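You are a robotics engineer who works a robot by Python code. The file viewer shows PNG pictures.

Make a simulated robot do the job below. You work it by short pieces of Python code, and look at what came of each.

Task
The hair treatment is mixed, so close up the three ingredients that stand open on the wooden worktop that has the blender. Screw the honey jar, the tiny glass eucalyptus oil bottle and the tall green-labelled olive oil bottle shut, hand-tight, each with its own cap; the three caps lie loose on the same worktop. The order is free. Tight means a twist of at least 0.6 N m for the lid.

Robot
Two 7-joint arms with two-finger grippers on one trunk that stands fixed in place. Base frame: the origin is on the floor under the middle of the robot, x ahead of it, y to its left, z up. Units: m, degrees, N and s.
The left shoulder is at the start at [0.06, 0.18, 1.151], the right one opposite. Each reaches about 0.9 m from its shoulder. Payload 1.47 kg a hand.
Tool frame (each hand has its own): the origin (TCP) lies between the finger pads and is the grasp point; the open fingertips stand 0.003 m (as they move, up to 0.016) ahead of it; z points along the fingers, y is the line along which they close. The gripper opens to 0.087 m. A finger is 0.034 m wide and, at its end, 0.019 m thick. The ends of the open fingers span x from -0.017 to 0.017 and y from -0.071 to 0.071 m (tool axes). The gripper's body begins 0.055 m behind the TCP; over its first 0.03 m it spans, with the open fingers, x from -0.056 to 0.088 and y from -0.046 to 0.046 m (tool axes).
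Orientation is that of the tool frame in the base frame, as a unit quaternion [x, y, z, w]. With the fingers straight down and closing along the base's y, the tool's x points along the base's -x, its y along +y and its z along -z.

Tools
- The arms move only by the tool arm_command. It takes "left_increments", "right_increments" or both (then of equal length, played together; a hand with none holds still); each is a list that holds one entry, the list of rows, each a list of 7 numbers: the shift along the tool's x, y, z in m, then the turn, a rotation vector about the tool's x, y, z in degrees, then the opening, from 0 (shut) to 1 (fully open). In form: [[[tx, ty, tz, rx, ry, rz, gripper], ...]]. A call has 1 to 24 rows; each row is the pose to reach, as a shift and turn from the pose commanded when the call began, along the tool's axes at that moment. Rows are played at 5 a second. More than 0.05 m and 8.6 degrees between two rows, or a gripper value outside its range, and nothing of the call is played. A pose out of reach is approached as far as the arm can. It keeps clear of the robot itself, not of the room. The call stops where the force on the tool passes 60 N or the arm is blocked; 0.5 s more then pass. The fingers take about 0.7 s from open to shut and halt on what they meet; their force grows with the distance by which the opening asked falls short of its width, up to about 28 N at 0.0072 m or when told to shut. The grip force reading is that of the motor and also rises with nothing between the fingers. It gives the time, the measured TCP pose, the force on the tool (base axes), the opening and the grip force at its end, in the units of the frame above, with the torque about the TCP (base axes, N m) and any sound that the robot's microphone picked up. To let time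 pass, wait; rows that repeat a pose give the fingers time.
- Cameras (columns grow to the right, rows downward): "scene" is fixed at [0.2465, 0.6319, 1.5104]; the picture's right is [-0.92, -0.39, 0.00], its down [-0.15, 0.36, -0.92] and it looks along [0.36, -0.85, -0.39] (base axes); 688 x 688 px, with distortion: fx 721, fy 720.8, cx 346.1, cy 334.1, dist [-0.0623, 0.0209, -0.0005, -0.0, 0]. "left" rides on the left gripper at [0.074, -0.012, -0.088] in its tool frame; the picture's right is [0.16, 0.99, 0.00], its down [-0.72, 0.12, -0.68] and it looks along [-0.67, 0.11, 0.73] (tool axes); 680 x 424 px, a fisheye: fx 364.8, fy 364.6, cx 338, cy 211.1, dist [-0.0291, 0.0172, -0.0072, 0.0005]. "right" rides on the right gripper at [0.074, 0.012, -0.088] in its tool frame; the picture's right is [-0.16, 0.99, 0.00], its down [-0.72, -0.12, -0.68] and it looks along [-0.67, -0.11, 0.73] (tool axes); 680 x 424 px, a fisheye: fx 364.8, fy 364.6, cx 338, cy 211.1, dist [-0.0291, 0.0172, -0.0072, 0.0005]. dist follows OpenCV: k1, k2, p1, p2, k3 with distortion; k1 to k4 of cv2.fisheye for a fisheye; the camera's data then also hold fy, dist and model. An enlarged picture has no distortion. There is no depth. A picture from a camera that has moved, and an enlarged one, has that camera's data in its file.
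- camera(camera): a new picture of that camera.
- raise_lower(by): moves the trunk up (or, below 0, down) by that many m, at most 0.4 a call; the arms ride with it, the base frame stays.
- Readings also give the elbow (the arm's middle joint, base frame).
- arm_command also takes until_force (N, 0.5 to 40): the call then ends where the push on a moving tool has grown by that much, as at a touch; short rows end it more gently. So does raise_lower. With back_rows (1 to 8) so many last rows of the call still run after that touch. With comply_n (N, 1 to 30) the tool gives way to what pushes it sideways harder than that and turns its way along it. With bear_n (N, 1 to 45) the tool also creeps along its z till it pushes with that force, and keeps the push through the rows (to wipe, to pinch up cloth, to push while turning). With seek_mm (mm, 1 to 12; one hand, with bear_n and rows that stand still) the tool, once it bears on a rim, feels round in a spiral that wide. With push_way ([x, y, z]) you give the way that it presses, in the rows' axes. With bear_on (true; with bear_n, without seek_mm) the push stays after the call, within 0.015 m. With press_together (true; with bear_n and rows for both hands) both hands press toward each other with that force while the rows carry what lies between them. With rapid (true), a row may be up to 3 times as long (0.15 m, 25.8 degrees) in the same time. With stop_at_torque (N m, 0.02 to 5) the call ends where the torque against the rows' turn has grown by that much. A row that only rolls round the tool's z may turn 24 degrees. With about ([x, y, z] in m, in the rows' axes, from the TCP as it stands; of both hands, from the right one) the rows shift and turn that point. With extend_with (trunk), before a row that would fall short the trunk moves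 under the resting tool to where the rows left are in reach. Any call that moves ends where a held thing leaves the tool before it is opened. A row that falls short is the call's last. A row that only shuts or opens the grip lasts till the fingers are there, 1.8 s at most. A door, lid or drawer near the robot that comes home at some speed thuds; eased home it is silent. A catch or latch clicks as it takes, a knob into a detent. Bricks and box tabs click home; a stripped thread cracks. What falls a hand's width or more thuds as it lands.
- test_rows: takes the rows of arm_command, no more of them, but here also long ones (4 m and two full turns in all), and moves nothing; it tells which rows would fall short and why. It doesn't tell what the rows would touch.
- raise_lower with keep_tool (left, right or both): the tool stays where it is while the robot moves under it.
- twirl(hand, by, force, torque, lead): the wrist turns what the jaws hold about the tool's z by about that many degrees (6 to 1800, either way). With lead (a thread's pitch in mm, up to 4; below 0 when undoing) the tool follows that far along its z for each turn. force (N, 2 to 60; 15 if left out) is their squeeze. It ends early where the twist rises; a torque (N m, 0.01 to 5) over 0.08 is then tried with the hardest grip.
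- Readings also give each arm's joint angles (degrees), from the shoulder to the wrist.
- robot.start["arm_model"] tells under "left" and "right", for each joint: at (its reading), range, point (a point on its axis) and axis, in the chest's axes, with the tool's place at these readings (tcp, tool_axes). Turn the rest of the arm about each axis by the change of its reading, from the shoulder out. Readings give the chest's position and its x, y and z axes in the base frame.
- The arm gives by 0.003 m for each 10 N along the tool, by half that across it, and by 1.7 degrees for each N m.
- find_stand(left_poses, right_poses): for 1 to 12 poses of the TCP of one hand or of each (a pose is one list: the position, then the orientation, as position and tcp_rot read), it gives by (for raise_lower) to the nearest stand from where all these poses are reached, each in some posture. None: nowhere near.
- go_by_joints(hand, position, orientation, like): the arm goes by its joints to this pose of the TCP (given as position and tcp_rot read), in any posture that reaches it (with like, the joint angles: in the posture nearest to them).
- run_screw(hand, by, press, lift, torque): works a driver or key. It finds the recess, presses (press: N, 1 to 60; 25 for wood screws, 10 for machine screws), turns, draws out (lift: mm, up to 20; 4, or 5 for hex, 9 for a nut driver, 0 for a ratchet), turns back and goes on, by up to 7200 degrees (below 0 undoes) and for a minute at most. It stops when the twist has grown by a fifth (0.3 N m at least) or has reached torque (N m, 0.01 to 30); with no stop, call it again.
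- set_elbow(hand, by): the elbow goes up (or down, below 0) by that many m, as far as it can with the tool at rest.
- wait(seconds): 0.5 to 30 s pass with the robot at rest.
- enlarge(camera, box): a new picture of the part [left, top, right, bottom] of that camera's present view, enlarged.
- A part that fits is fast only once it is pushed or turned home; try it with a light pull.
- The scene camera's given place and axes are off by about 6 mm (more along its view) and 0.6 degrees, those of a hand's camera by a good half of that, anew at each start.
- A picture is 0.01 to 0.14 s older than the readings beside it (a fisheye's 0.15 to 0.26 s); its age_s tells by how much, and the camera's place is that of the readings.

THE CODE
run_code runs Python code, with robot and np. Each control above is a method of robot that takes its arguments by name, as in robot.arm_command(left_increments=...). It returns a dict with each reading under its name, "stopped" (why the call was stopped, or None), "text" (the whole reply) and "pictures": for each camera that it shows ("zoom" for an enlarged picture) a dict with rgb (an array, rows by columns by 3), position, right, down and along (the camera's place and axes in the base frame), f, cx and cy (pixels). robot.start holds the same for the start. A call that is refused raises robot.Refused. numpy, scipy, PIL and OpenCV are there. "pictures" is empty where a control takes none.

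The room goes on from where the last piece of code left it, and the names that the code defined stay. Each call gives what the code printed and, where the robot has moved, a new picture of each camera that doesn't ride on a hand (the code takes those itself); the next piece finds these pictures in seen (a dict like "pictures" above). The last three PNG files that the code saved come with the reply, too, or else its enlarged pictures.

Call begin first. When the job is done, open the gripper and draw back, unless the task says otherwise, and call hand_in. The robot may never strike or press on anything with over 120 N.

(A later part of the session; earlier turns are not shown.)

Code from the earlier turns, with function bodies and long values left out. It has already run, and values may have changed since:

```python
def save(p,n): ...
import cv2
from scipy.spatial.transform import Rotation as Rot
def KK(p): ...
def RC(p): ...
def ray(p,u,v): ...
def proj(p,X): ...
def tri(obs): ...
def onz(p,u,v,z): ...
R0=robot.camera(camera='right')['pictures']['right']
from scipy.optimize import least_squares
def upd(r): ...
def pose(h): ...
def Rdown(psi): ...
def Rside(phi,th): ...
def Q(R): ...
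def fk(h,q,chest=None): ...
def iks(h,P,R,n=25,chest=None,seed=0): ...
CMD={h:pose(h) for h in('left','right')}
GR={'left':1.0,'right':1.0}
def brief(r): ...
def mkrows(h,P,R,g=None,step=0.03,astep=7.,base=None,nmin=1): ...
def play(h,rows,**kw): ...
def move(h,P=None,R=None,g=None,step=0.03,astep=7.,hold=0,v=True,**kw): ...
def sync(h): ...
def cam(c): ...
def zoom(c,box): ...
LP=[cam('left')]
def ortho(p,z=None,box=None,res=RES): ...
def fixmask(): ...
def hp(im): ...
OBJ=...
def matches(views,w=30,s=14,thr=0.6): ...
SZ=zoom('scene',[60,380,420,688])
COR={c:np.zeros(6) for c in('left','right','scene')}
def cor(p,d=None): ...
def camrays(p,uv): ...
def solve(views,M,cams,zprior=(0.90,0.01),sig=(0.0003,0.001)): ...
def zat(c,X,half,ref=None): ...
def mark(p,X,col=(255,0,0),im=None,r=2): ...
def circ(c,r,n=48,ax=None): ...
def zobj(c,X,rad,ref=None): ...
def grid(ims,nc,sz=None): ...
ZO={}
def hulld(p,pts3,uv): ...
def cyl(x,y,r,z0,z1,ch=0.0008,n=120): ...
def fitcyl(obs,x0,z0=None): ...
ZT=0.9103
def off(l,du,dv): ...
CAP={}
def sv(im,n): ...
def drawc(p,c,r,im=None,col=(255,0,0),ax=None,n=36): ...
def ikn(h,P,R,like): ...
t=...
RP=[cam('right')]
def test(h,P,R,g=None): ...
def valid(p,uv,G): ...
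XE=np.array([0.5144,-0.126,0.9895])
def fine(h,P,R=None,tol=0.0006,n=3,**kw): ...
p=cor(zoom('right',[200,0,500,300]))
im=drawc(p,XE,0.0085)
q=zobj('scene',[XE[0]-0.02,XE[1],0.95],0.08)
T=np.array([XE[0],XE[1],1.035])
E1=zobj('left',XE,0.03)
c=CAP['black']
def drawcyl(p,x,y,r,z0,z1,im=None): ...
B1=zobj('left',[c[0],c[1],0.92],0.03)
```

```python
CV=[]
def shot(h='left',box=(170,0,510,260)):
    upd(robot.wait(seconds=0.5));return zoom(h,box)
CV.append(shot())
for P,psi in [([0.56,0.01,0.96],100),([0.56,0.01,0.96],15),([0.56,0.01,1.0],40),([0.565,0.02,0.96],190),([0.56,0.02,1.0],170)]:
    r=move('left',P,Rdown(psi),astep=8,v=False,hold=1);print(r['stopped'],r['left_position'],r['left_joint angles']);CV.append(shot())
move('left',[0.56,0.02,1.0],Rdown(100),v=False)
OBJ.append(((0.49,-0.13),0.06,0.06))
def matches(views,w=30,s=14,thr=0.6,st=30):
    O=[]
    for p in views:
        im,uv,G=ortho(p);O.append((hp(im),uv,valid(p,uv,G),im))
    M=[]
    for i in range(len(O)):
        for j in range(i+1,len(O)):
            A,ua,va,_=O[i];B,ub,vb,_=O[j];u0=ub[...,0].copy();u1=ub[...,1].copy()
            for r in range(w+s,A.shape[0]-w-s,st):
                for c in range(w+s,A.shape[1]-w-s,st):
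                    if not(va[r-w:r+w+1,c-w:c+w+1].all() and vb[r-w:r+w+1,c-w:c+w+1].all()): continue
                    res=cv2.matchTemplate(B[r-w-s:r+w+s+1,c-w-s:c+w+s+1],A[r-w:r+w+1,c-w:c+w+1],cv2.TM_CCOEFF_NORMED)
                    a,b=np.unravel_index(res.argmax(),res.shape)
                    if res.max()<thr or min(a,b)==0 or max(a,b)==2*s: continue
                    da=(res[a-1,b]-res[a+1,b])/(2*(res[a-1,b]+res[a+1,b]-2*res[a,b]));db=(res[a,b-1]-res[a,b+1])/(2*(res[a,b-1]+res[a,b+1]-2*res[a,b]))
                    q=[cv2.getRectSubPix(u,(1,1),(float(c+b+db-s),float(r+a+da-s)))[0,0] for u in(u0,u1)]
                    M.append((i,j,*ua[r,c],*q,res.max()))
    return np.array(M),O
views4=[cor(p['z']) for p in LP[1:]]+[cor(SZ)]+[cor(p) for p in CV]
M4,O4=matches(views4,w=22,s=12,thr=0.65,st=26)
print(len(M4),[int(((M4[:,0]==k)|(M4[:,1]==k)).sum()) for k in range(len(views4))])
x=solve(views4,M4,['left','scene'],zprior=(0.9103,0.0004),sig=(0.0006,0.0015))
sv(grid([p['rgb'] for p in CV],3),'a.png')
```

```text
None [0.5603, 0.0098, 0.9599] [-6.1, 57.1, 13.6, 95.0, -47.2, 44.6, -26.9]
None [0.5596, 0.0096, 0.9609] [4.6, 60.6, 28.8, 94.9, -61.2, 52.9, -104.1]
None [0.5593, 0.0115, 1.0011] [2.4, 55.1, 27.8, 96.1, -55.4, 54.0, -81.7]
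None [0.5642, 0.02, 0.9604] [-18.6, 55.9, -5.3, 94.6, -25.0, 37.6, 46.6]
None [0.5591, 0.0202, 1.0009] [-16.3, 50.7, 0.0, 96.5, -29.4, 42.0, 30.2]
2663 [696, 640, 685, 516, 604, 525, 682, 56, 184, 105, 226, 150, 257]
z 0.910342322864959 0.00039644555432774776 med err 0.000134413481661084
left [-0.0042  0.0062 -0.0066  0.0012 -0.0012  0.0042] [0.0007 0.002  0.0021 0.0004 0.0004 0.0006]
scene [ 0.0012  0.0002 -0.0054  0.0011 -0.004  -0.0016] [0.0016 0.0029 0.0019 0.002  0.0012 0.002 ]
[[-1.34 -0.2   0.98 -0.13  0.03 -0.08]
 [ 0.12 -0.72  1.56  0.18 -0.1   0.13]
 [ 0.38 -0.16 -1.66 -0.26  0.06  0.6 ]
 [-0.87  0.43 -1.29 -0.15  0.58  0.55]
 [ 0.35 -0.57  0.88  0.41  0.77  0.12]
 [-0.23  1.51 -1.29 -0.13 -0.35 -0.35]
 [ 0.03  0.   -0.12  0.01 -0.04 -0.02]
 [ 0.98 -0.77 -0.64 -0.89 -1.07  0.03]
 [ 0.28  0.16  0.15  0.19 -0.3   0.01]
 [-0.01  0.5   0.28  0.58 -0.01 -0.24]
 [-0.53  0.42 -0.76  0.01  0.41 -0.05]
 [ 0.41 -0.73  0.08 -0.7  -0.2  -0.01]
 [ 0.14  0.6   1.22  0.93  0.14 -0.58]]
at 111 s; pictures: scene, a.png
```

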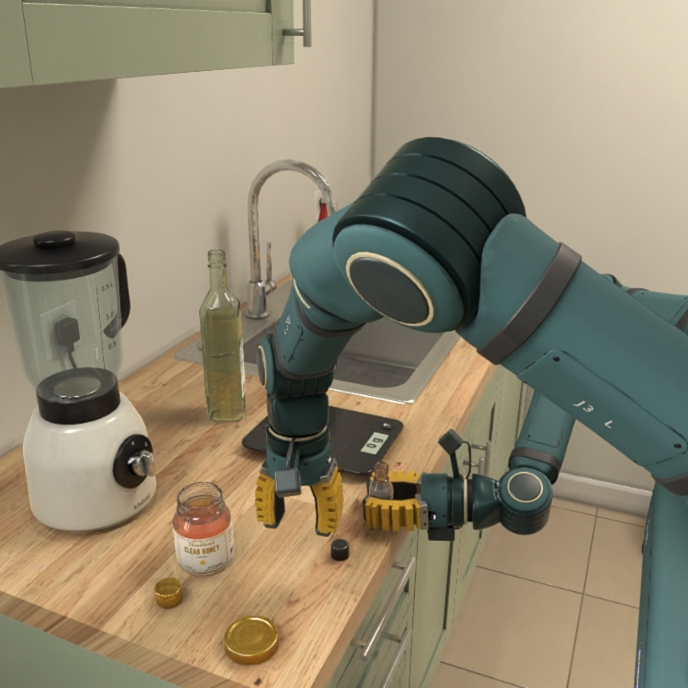

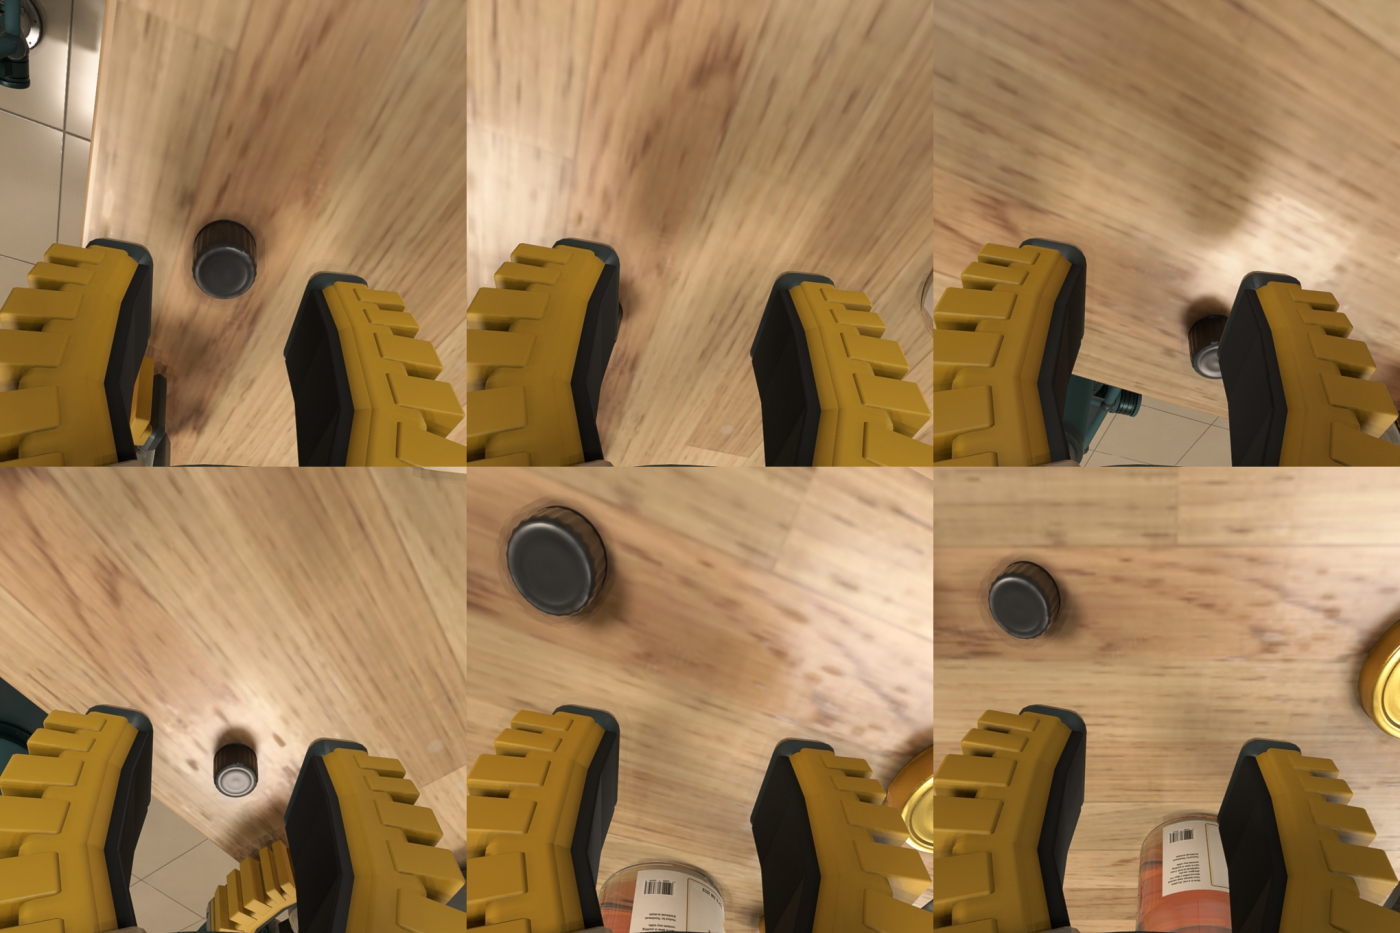

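```python
COR['left']=x[1:7].copy();COR['scene']=x[7:13].copy()
B1=cor(B1)
uvB=[(240,420),(262,300),(360,243),(455,295),(483,415),(450,505),(360,542),(270,500)]
print(fitcyl([(B1,uvB)],[0.53,-0.03,0.011,0.018]))
move('left',[0.530,-0.030,0.99],Rdown(100),v=False)
move('left',[0.530,-0.030,0.9305],g=0.45,step=0.01,hold=1,until_force=4);upd(robot.wait(seconds=0.5))
P,R=pose('left')
B2=zobj('left',[P[0],P[1],0.92],0.03);sv(drawcyl(B2,P[0],P[1],0.0112,ZT,ZT+0.0182),'a.png')
```

```text
[ 0.5319 -0.0306  0.0113  0.0176] rms mm 0.19120075832260486
[ 0.5319 -0.0306  0.0113  0.0176]
t=115.0 stopped=None
  left: p=[0.5296, -0.0293, 0.932] F=[-0.2, -0.3, -0.2] T=[-0.01, 0.0, -0.01] op=0.0412 gf=4.6 q=[-10.5, 60.6, 12.6, 97.3, -50.1, 40.8, -18.6]
  right: p=[0.5166, -0.1253, 0.9344] F=[0.4, -0.3, 1.9] T=[0.04, -0.01, -0.01] op=0.0289 gf=27.2 q=[56.6, 81.7, 34.5, 129.3, -42.3, -70.5, 116.2]
at 116 s; pictures: scene, a.png
```

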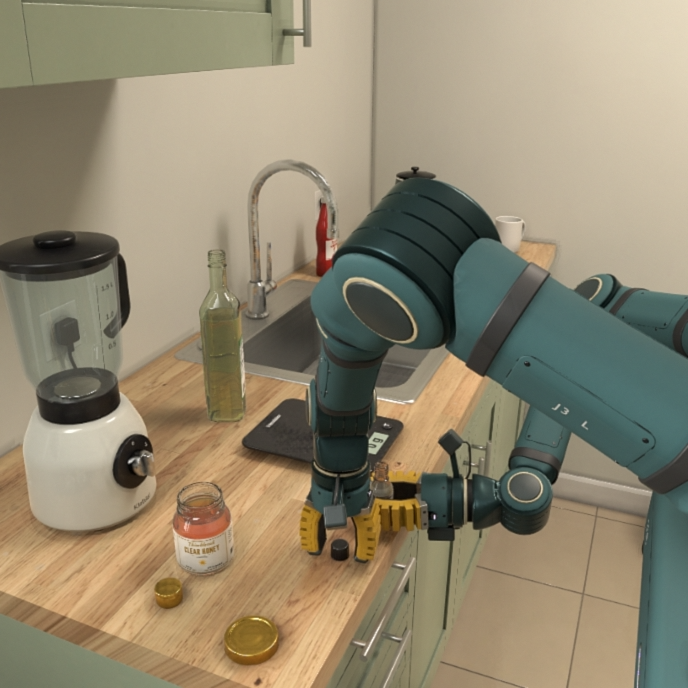

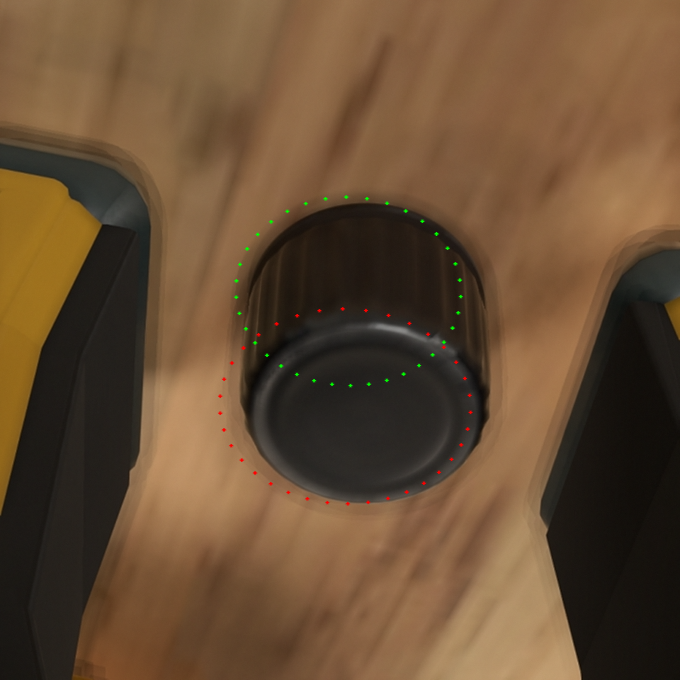

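```python
def rel(h,d=(0,0,0),rv=(0,0,0),g=None,n=1,hold=1,v=True,**kw):
    g=GR[h] if g is None else g
    rows=[[float(a) for a in np.r_[np.array(d)*i/n,np.array(rv)*i/n,g]] for i in range(1,n+1)];rows+=[rows[-1]]*hold
    r=play(h,rows,**kw)
    if v: print(brief(r))
    return r
rel('left',(-0.0003,0.0018,0.0022),v=False)
rel('left',g=0.30,v=False);rel('left',g=0.0,hold=3)
upd(robot.wait(seconds=0.5));P,R=pose('left');ZPICK=P[2]
BOX=[255,85,425,255]
B3=cor(zoom('left',BOX));im1=drawcyl(B3,P[0],P[1],0.0112,ZT,ZT+0.0178)
move('left',P+[0,0,0.04],step=0.015,hold=1);upd(robot.wait(seconds=0.5));P2,R2=pose('left')
B4=cor(zoom('left',BOX));dz=P2[2]-P[2];im2=drawcyl(B4,P2[0],P2[1],0.0112,ZT+dz,ZT+0.0178+dz)
sv(grid([im1,im2],2),'a.png');save(zobj('scene',P2,0.05),'b.png')
```

```text
t=118.6 stopped=None
  left: p=[0.5319, -0.0308, 0.9302] F=[0.4, 0.5, 3.0] T=[0.0, 0.01, -0.02] op=0.0123 gf=30.0 q=[-10.4, 60.9, 12.6, 96.8, -50.0, 40.9, -18.9]
  right: p=[0.5165, -0.1253, 0.9344] F=[0.0, -0.8, 1.2] T=[-0.04, 0.01, 0.03] op=0.0289 gf=26.5 q=[56.6, 81.7, 34.5, 129.3, -42.3, -70.5, 116.2]
t=120.1 stopped=None
  left: p=[0.5316, -0.0288, 0.9714] F=[0.2, 0.5, -0.2] T=[0.0, -0.01, 0.0] op=0.0111 gf=29.8 q=[-10.5, 56.5, 14.6, 98.1, -47.4, 44.4, -20.4]
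  right: p=[0.5165, -0.1253, 0.9344] F=[-0.3, 0.3, 2.2] T=[-0.02, -0.03, -0.02] op=0.0289 gf=27.3 q=[56.6, 81.7, 34.5, 129.3, -42.3, -70.5, 116.2]
at 121 s; pictures: scene, a.png, b.png
```

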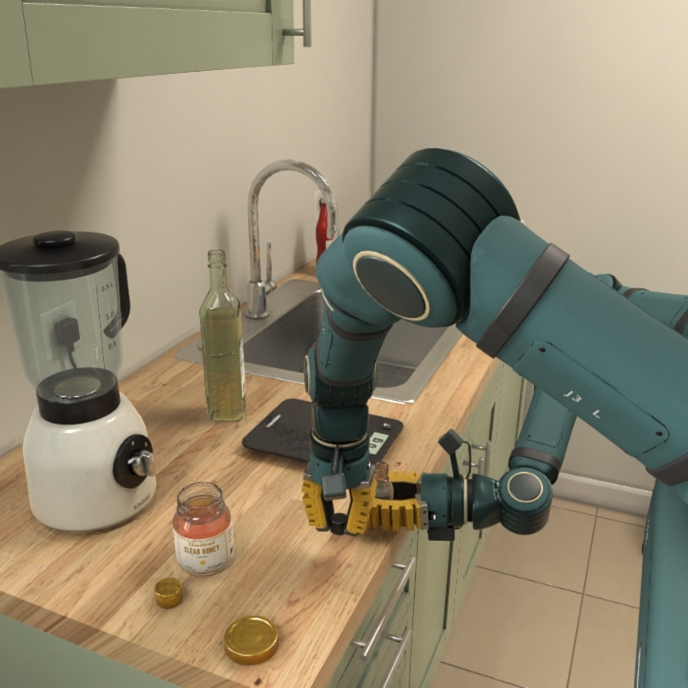

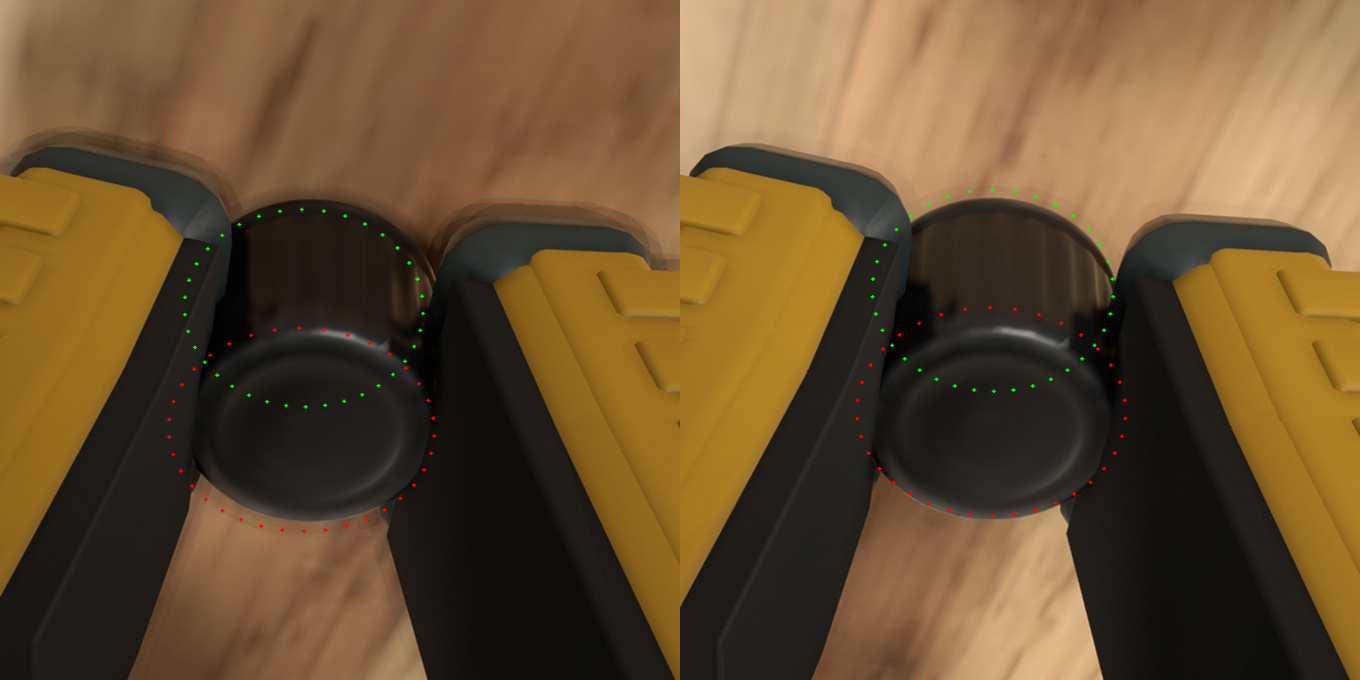

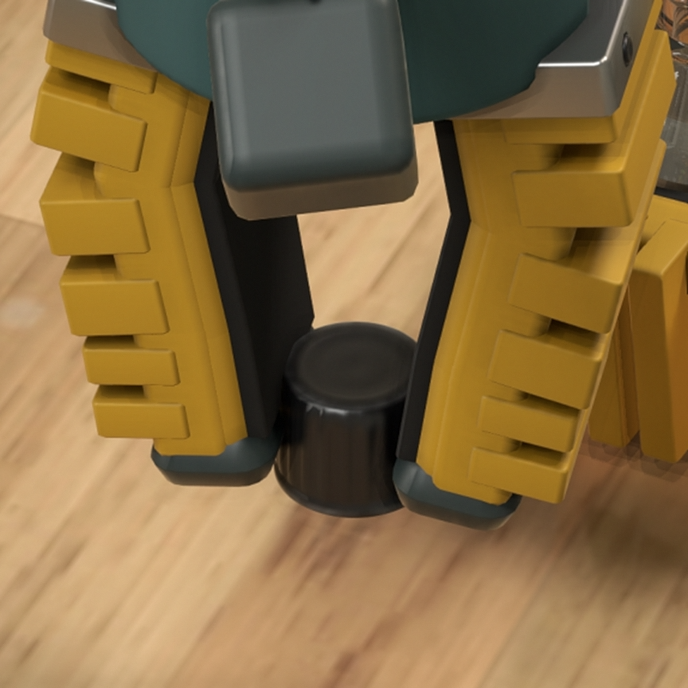

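```python
for p in [q['z'] for q in LP[1:]]+LP[1:4]+CV+[B1,B2,B3,B4,E1]:
    raw=p.get('raw',p);P,R=p['tool']
    print((R.T@(raw['position']-P)*1000).round(1),np.degrees(Rot.from_matrix(R.T@RC(raw)).as_rotvec()).round(2))
r=robot.enlarge(camera='left',box=BOX);print(r.keys(),r['text'][:400]);print(r['pictures']['zoom']['position'])
r=robot.enlarge(camera='left',box=BOX);print(r['pictures']['zoom']['position'])
for i in range(3):
    r=upd(robot.wait(seconds=0.5));print(r['left_position'],robot.enlarge(camera='left',box=BOX)['pictures']['zoom']['position'])
```

```text
[ 73.5 -11.8 -87.9] [-35.43 -30.11  76.8 ]
[ 74.7 -10.7 -87.8] [-35.15 -30.26  76.78]
[ 74.2 -11.3 -89. ] [-35.27 -29.97  76.8 ]
[ 73.4 -12.5 -87.7] [-35.5  -29.98  76.83]
[ 73.8 -12.6 -87.4] [-35.35 -30.14  76.91]
[ 73.5 -11.7 -88.6] [-35.22 -30.23  76.97]
[ 73.5 -11.8 -87.9] [-35.43 -30.11  76.8 ]
[ 74.7 -10.7 -87.8] [-35.15 -30.26  76.78]
[ 74.2 -11.3 -89. ] [-35.27 -29.97  76.8 ]
[ 74.2  -9.8 -90.3] [-35.45 -30.06  76.9 ]
[ 75.4 -12.7 -88.5] [-35.4  -30.11  76.86]
[ 74.7 -13.6 -88.2] [-35.36 -30.1   76.79]
[ 75.4 -12.8 -88.9] [-35.4  -30.31  76.8 ]
[ 73.1 -11.2 -89.1] [-35.33 -29.91  76.9 ]
[ 73.5 -11.6 -87.7] [-35.31 -30.24  76.81]
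[ 74.2  -9.8 -90.4] [-35.44 -30.06  76.91]
[ 74.2 -10.7 -89.9] [-35.35 -29.95  76.81]
[ 75.5 -11.7 -90.3] [-35.45 -30.02  76.86]
[ 73.4 -12.3 -90.3] [-35.41 -30.02  76.62]
[ 72.7 -11.2 -88.8] [-35.42 -30.05  76.97]
dict_keys(['stopped', 'text', '3.75 times; it has an f, cx and cy of its own', 'pictures']) 3.75 times; it has an f, cx and cy of its own
[0.5065 0.0415 1.061 ]
[0.5065 0.0415 1.061 ]
[0.5318, -0.0288, 0.9709] [0.5065 0.0416 1.0609]
[0.5319, -0.0288, 0.9709] [0.5065 0.0416 1.0609]
[0.5319, -0.0288, 0.9709] [0.5065 0.0416 1.0609]
at 122 s; pictures: scene, 202_zoom.png, 204_zoom.png, 206_zoom.png
```

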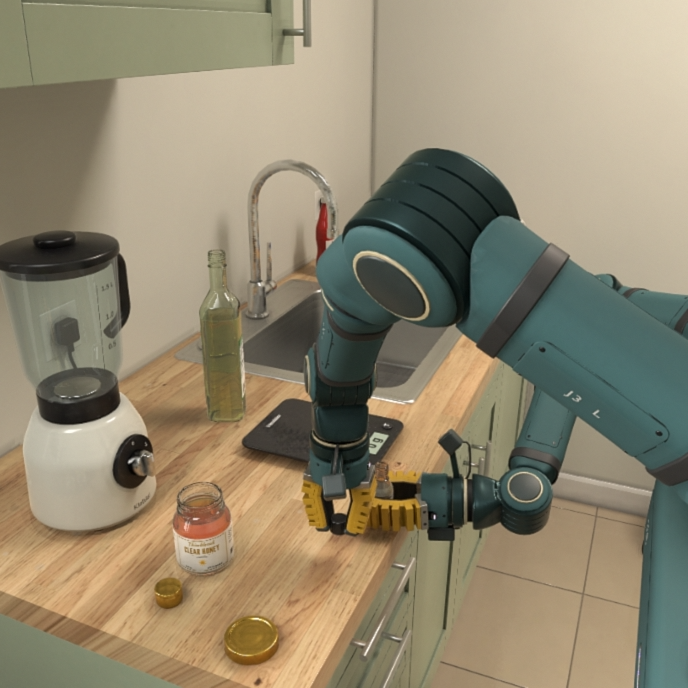

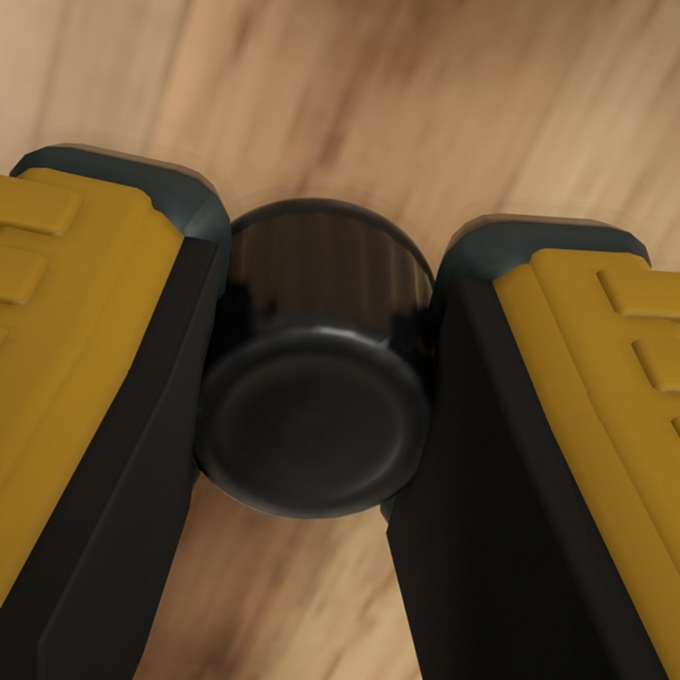

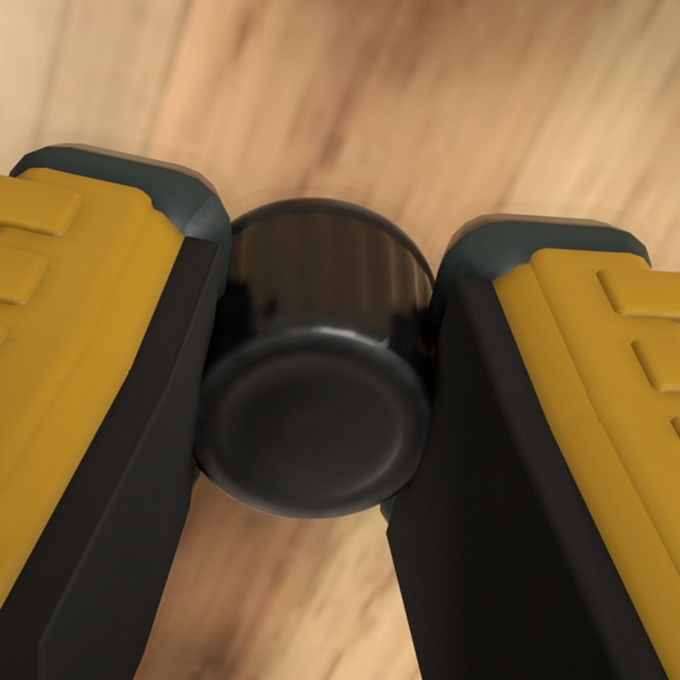

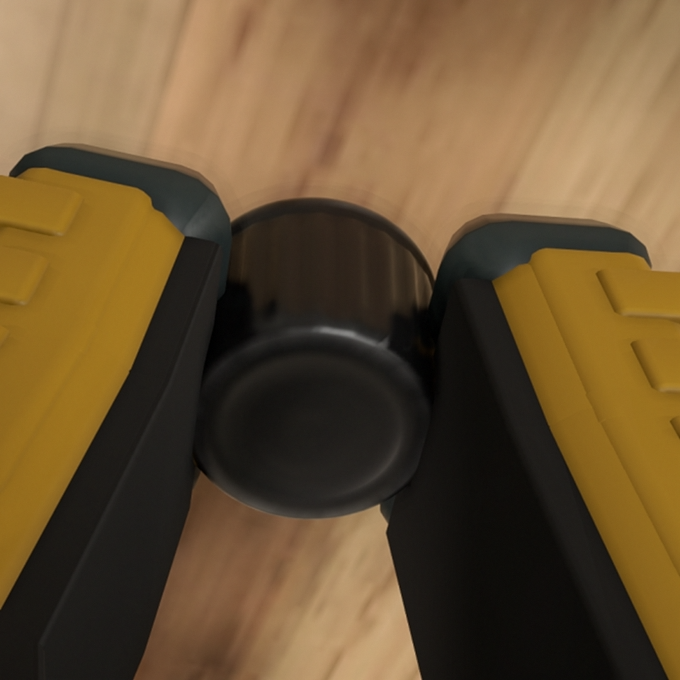

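```python
al=[q['z'] for q in LP[1:]]+CV+[B2,B3,B4,E1]
MR={'left':Rot.from_matrix([p['tool'][1].T@RC(p.get('raw',p)) for p in al]).mean().as_matrix()}
MP={'left':np.array([0.074,-0.0118,-0.0882])}
MR['right']=Rot.from_matrix([p['tool'][1].T@RC(p) for p in RP+[R0]]).mean().as_matrix();MP['right']=np.array([0.074,0.0118,-0.0882])
def tcam(p):
    h=p['cam'];q=dict(p.get('raw',p));q.pop('raw',None);q['position']=MP[h];q['right'],q['down'],q['along']=MR[h].T
    return cor(q)
def lsq(f,x0,e=1e-4):
    n=len(x0);return least_squares(f,x0,x_scale=0.001,jac=lambda x:np.array([(f(x+d)-f(x-d))/(2*e) for d in np.eye(n)*e]).T)
def fitheld(p,uv,r,h,z0):
    # z0: tool z of cap's bottom rim
    t=tcam(p)
    f=lambda x: hulld(t,np.vstack([circ([x[0],x[1],z0],r,120),circ([x[0],x[1],z0-h+0.001],r-0.0003,120),circ([x[0],x[1],z0-h],r-0.0013,120)]),uv)
    s=lsq(f,np.zeros(2));print('held',s.x*1000,'rms px',np.sqrt((s.fun**2).mean()));return s.x
CB=fitheld(B4,[(260,208),(315,198),(380,215),(420,252),(200,470),(250,505),(310,518),(370,503)],0.0112,0.0178,0.0197)
move('left',[0.531,-0.03,1.04],v=False)
move('left',[0.5138,-0.127,1.04],Rdown(100),v=False)
move('left',[0.5138,-0.127,1.027],step=0.007,hold=1);upd(robot.wait(seconds=0.5))
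A1=zoom('left',[235,20,405,190]);t=tcam(A1);zm=CMD['left'][0][2]-XE[2];print(CMD['left'][0],zm)
im=drawc(t,[CB[0],CB[1],zm],0.0088);im=drawc(t,[CB[0],CB[1],zm+0.0185],0.0105,im,(0,255,255));im=drawc(t,[CB[0],CB[1],0.0197],0.0112,im,(0,255,0));sv(im,'a.png')
save(zobj('scene',XE+[0,0,0.01],0.04),'b.png')
```

```text
Traceback (most recent call last):
  File "code29", line 5, in <module>
    MR['right']=Rot.from_matrix([p['tool'][1].T@RC(p) for p in RP+[R0]]).mean().as_matrix();MP['right']=np.array([0.074,0.0118,-0.0882])
                                 ~^^^^^^^^
KeyError: 'tool'
at 122 s; pictures: none, as the robot has not moved
```

```python
MR['right']=Rot.from_matrix([p['tool'][1].T@RC(p) for p in RP]).mean().as_matrix();MP['right']=np.array([0.074,0.0118,-0.0882])
def tcam(p):
    h=p['cam'];q=dict(p.get('raw',p));q.pop('raw',None);q['position']=MP[h];q['right'],q['down'],q['along']=MR[h].T
    return cor(q)
def lsq(f,x0,e=1e-4):
    n=len(x0);return least_squares(f,x0,x_scale=0.001,jac=lambda x:np.array([(f(x+d)-f(x-d))/(2*e) for d in np.eye(n)*e]).T)
def fitheld(p,uv,r,h,z0):
    t=tcam(p)
    f=lambda x: hulld(t,np.vstack([circ([x[0],x[1],z0],r,120),circ([x[0],x[1],z0-h+0.001],r-0.0003,120),circ([x[0],x[1],z0-h],r-0.0013,120)]),uv)
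    s=lsq(f,np.zeros(2));print('held',s.x*1000,'rms px',np.sqrt((s.fun**2).mean()));return s.x
CB=fitheld(B4,[(260,208),(315,198),(380,215),(420,252),(200,470),(250,505),(310,518),(370,503)],0.0112,0.0178,0.0197)
move('left',[0.531,-0.03,1.04],v=False)
move('left',[0.5138,-0.127,1.04],Rdown(100),v=False)
move('left',[0.5138,-0.127,1.027],step=0.007,hold=1);upd(robot.wait(seconds=0.5))
A1=zoom('left',[235,20,405,190]);t=tcam(A1);zm=CMD['left'][0][2]-XE[2];print(CMD['left'][0],zm)
im=drawc(t,[CB[0],CB[1],zm],0.0088);im=drawc(t,[CB[0],CB[1],zm+0.0185],0.0105,im,(0,255,255));im=drawc(t,[CB[0],CB[1],0.0197],0.0112,im,(0,255,0));sv(im,'a.png')
save(zobj('scene',XE+[0,0,0.01],0.04),'b.png')
```

```text
held [1.2359 0.0249] rms px 1.7343773482283849
t=125.1 stopped=None
  left: p=[0.5141, -0.1269, 1.024] F=[-0.4, 0.3, 0.0] T=[0.03, -0.01, -0.02] op=0.0099 gf=29.7 q=[-20.7, 58.2, 17.8, 90.3, -41.8, 52.8, -16.3]
  right: p=[0.5166, -0.1254, 0.9344] F=[0.0, -0.8, 0.5] T=[0.03, 0.02, 0.0] op=0.0292 gf=27.2 q=[56.6, 81.7, 34.5, 129.3, -42.3, -70.5, 116.1]
[ 0.5138 -0.127   1.027 ] 0.03749999999999987
at 126 s; pictures: scene, a.png, b.png
```

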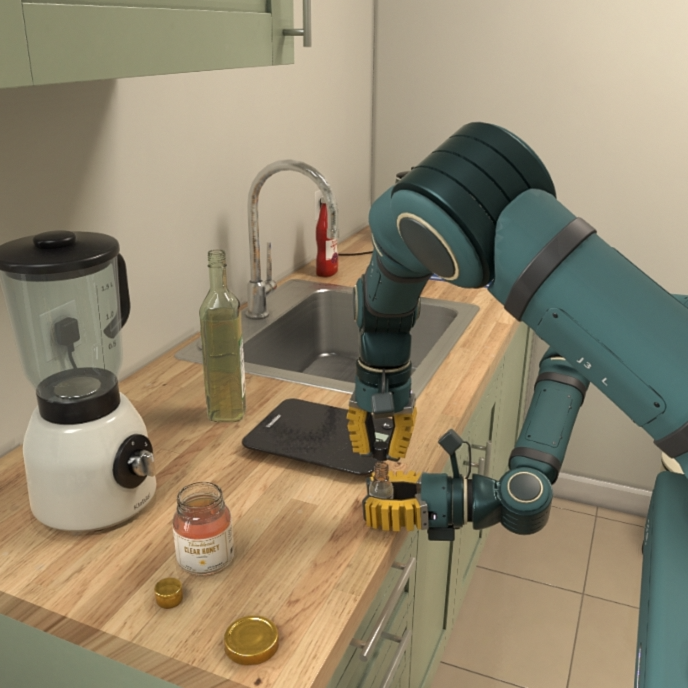

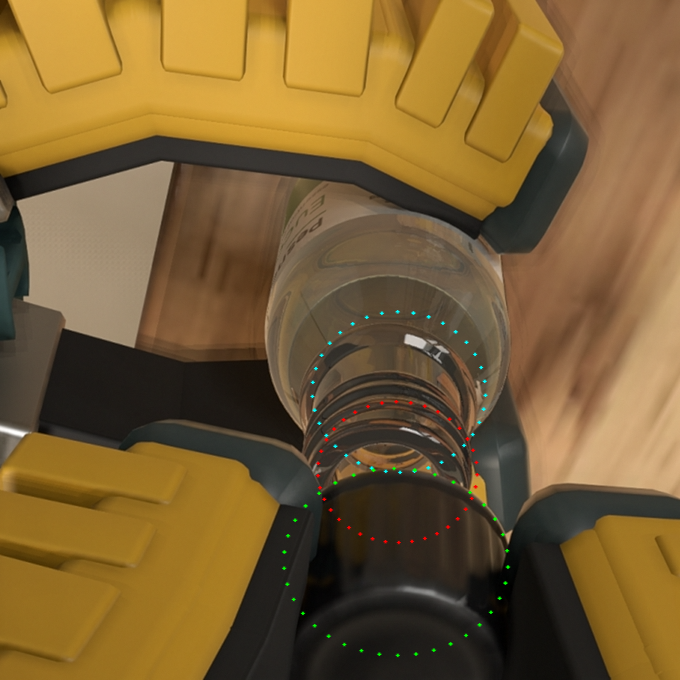

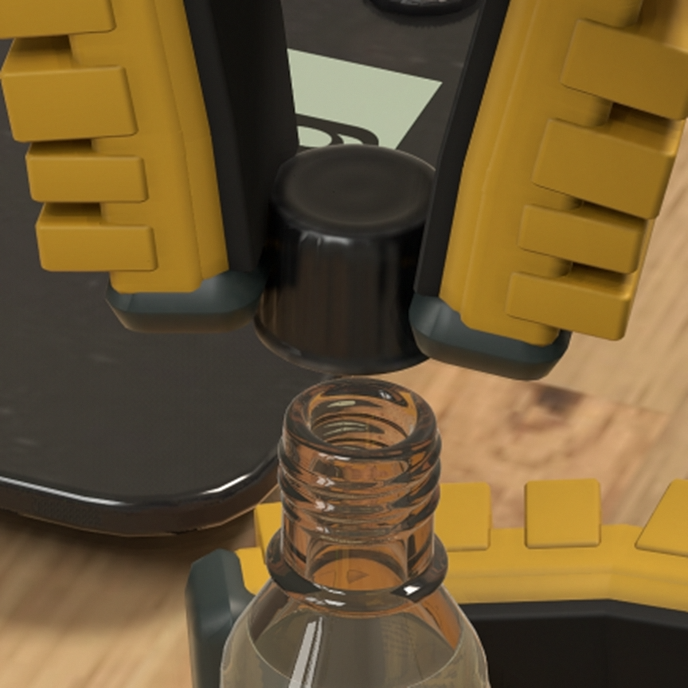

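```python
rel('left',(-0.0012,-0.001,0.010),n=2);upd(robot.wait(seconds=0.5))
A2=zoom('left',[235,20,405,190]);t=tcam(A2);zm=0.0255
im=drawc(t,[CB[0],CB[1],zm],0.0088);im=drawc(t,[CB[0],CB[1],zm+0.0185],0.0105,im,(0,255,255));im=drawc(t,[CB[0],CB[1],0.0197],0.0112,im,(0,255,0));sv(im,'a.png')
S2=zobj('scene',XE+[0,0,0.005],0.035);save(S2,'b.png')
A3=cor(zoom('right',[140,0,500,100]));save(A3,'c.png')
```

```text
t=126.4 stopped=None
  left: p=[0.5128, -0.1261, 1.0148] F=[-0.5, -0.6, 0.4] T=[-0.04, 0.04, -0.01] op=0.0099 gf=30.0 q=[-20.8, 59.1, 17.4, 90.3, -42.3, 51.8, -15.9]
  right: p=[0.5166, -0.1253, 0.9344] F=[0.7, 0.0, 0.6] T=[0.02, -0.06, 0.0] op=0.0286 gf=26.4 q=[56.6, 81.7, 34.5, 129.3, -42.3, -70.5, 116.1]
at 127 s; pictures: scene, a.png, b.png, c.png
```

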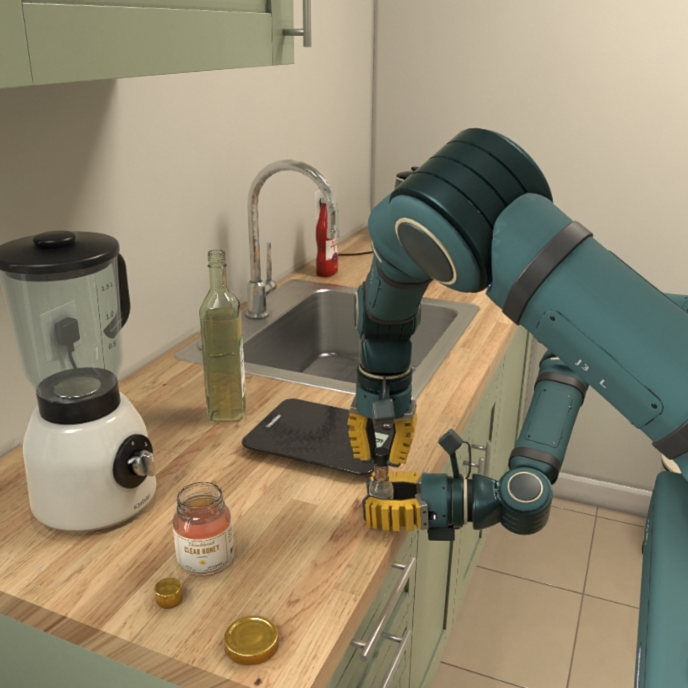

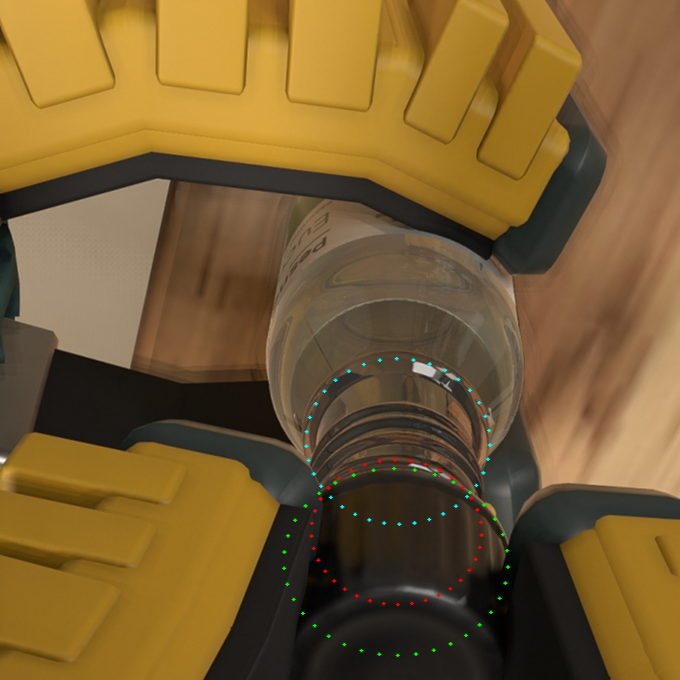

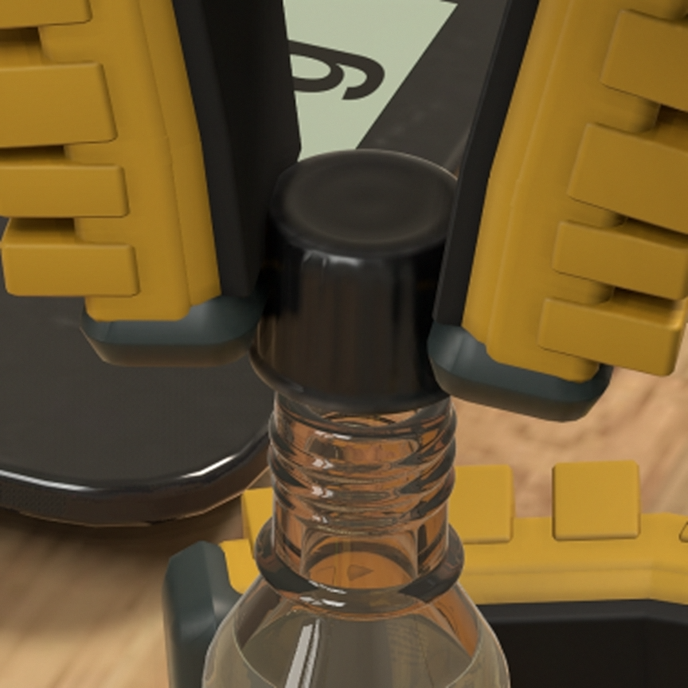

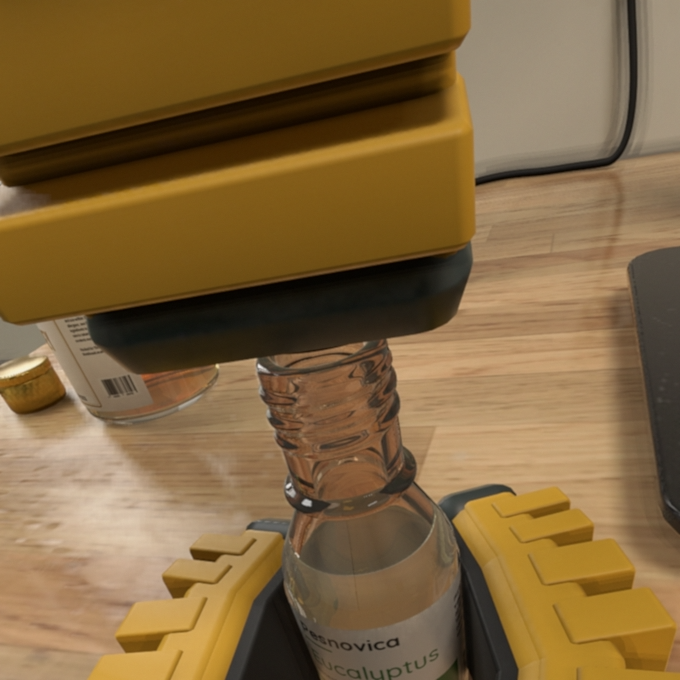

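```python
r=rel('left',(0,0,0.022),n=15,hold=0,until_force=4)
r=upd(robot.wait(seconds=0.6));print(brief(r))
def look(X,rad=0.035,box=(235,40,405,210)):
    a=zoom('left',box);b=zobj('scene',X,rad);sv(grid([a['rgb'],b['rgb']],2),'a.png');return a,b
a,b=look(XE)
```

```text
t=128.3 stopped=stopped in row 4 (left hand): the force on the tool changed by as much as was asked; the commanded pose now lies on the row's line, as far along as the tool got
  left: p=[0.5128, -0.1284, 1.011] F=[-0.3, 1.0, 0.8] T=[0.01, -0.03, 0.01] op=0.0099 gf=30.4 q=[-20.8, 59.3, 17.2, 90.3, -42.4, 51.5, -15.8]
  right: p=[0.5165, -0.1253, 0.9344] F=[-1.1, 0.1, 0.7] T=[0.01, 0.02, 0.03] op=0.0286 gf=27.3 q=[56.6, 81.7, 34.5, 129.3, -42.3, -70.5, 116.1]
t=128.9 stopped=None
  left: p=[0.5128, -0.1284, 1.011] F=[-0.7, -0.2, 0.6] T=[0.02, 0.01, 0.0] op=0.0099 gf=30.2 q=[-20.8, 59.3, 17.2, 90.3, -42.4, 51.5, -15.8]
  right: p=[0.5165, -0.1253, 0.9344] F=[1.0, 0.3, 2.5] T=[0.01, -0.03, 0.0] op=0.0286 gf=26.7 q=[56.6, 81.7, 34.5, 129.3, -42.3, -70.5, 116.1]
at 129 s; pictures: scene, a.png
```

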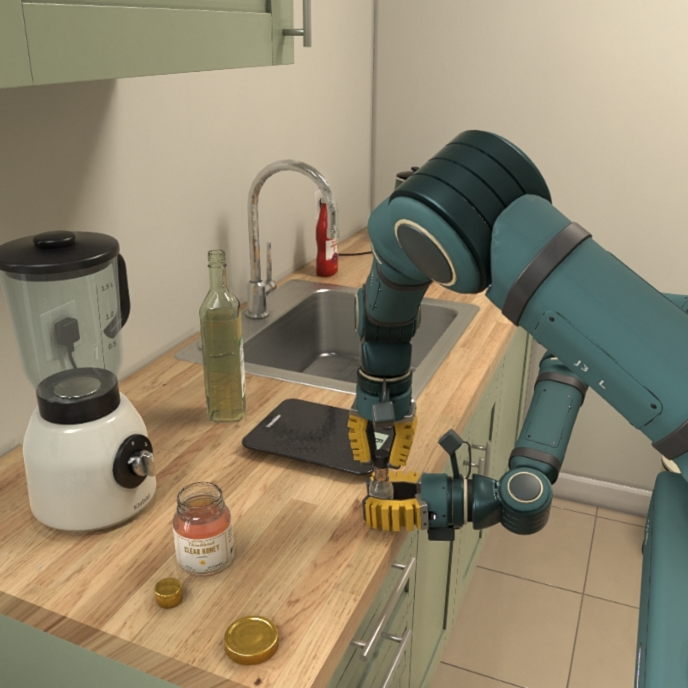

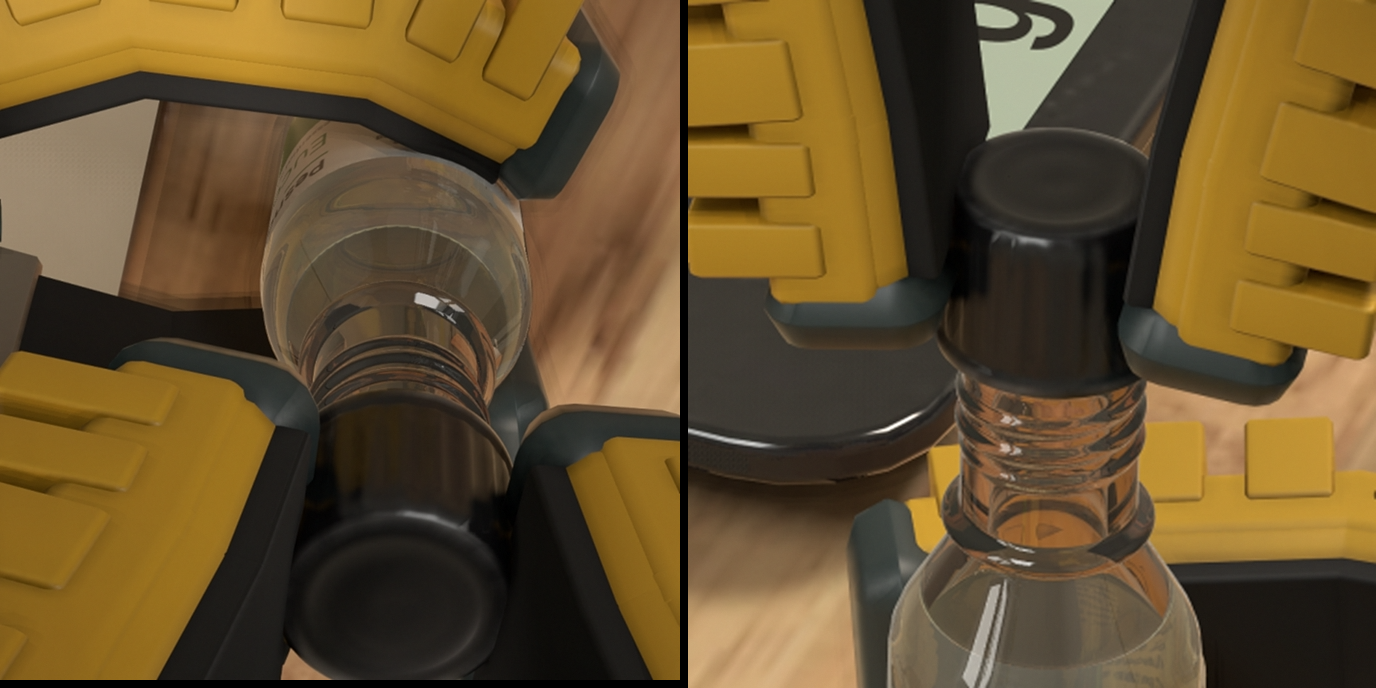

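```python
a=zoom('left',[275,70,385,180]);t=tcam(a);zm=0.0197
im=drawc(t,[CB[0],CB[1],zm+0.0185],0.0105,None,(0,255,255));im=drawc(t,[CB[0],CB[1],0.0197],0.0112,im,(0,255,0));im=drawc(t,[CB[0],CB[1],zm+0.036],0.0157,im,(255,0,0));sv(im,'a.png')
e=cor(E1);Xm=onz(e,328,386,XE[2]);print(Xm)
im=drawc(e,Xm,0.0088);im=drawc(e,Xm-[0,0,0.0185],0.0105,im,(0,255,255));im=drawc(e,Xm-[0,0,0.036],0.0157,im);sv(im,'b.png')
```

```text
[ 0.5133 -0.128   0.9895]
at 129 s; pictures: a.png, b.png
```

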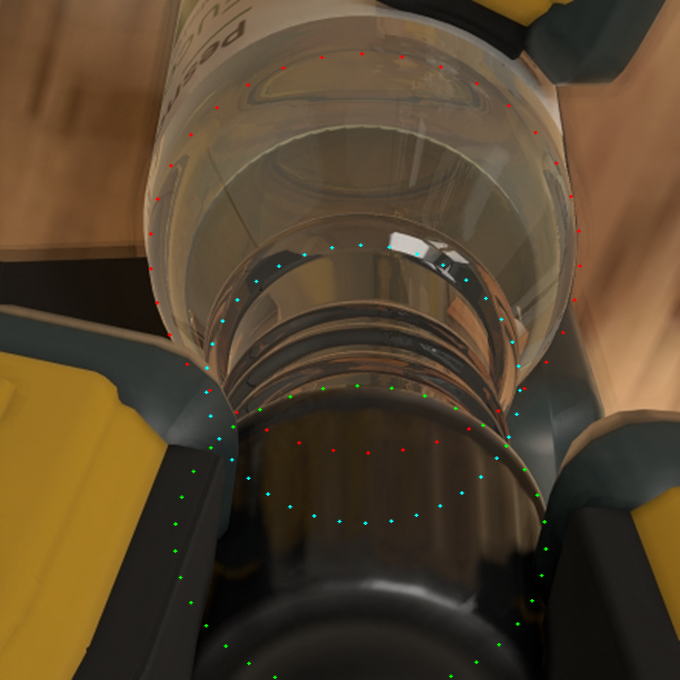

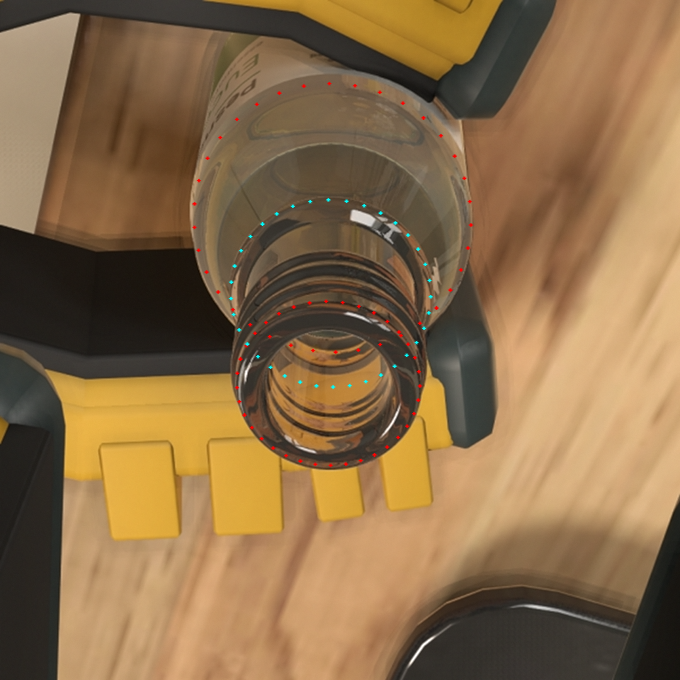

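```python
rel('left',(0,0,-0.002),hold=0,v=False);rel('left',(0.0022,-0.0002,0),v=False)
r=rel('left',(0,0,0.019),n=15,hold=0,until_force=4)
r=upd(robot.wait(seconds=0.6));print(brief(r))
a,b=look(XE)
```

```text
t=133.2 stopped=stopped in row 14 (left hand): the force on the tool changed by as much as was asked; the commanded pose now lies on the row's line, as far along as the tool got
  left: p=[0.5126, -0.1268, 1.0008] F=[-0.8, 0.1, 0.0] T=[-0.09, 0.0, 0.02] op=0.0094 gf=29.6 q=[-20.7, 60.2, 16.5, 90.7, -42.9, 50.1, -15.5]
  right: p=[0.5166, -0.1252, 0.9344] F=[-0.1, 1.1, 1.8] T=[0.03, -0.01, 0.01] op=0.0286 gf=27.0 q=[56.6, 81.8, 34.5, 129.3, -42.3, -70.5, 116.2]
t=133.8 stopped=None
  left: p=[0.5126, -0.1268, 1.0008] F=[1.0, -0.9, 0.5] T=[-0.04, -0.02, -0.01] op=0.0094 gf=29.6 q=[-20.7, 60.2, 16.5, 90.7, -42.9, 50.1, -15.5]
  right: p=[0.5166, -0.1252, 0.9344] F=[0.2, 0.9, 1.3] T=[0.07, -0.05, 0.01] op=0.0286 gf=27.1 q=[56.6, 81.8, 34.5, 129.3, -42.4, -70.5, 116.2]
at 134 s; pictures: scene, a.png
```

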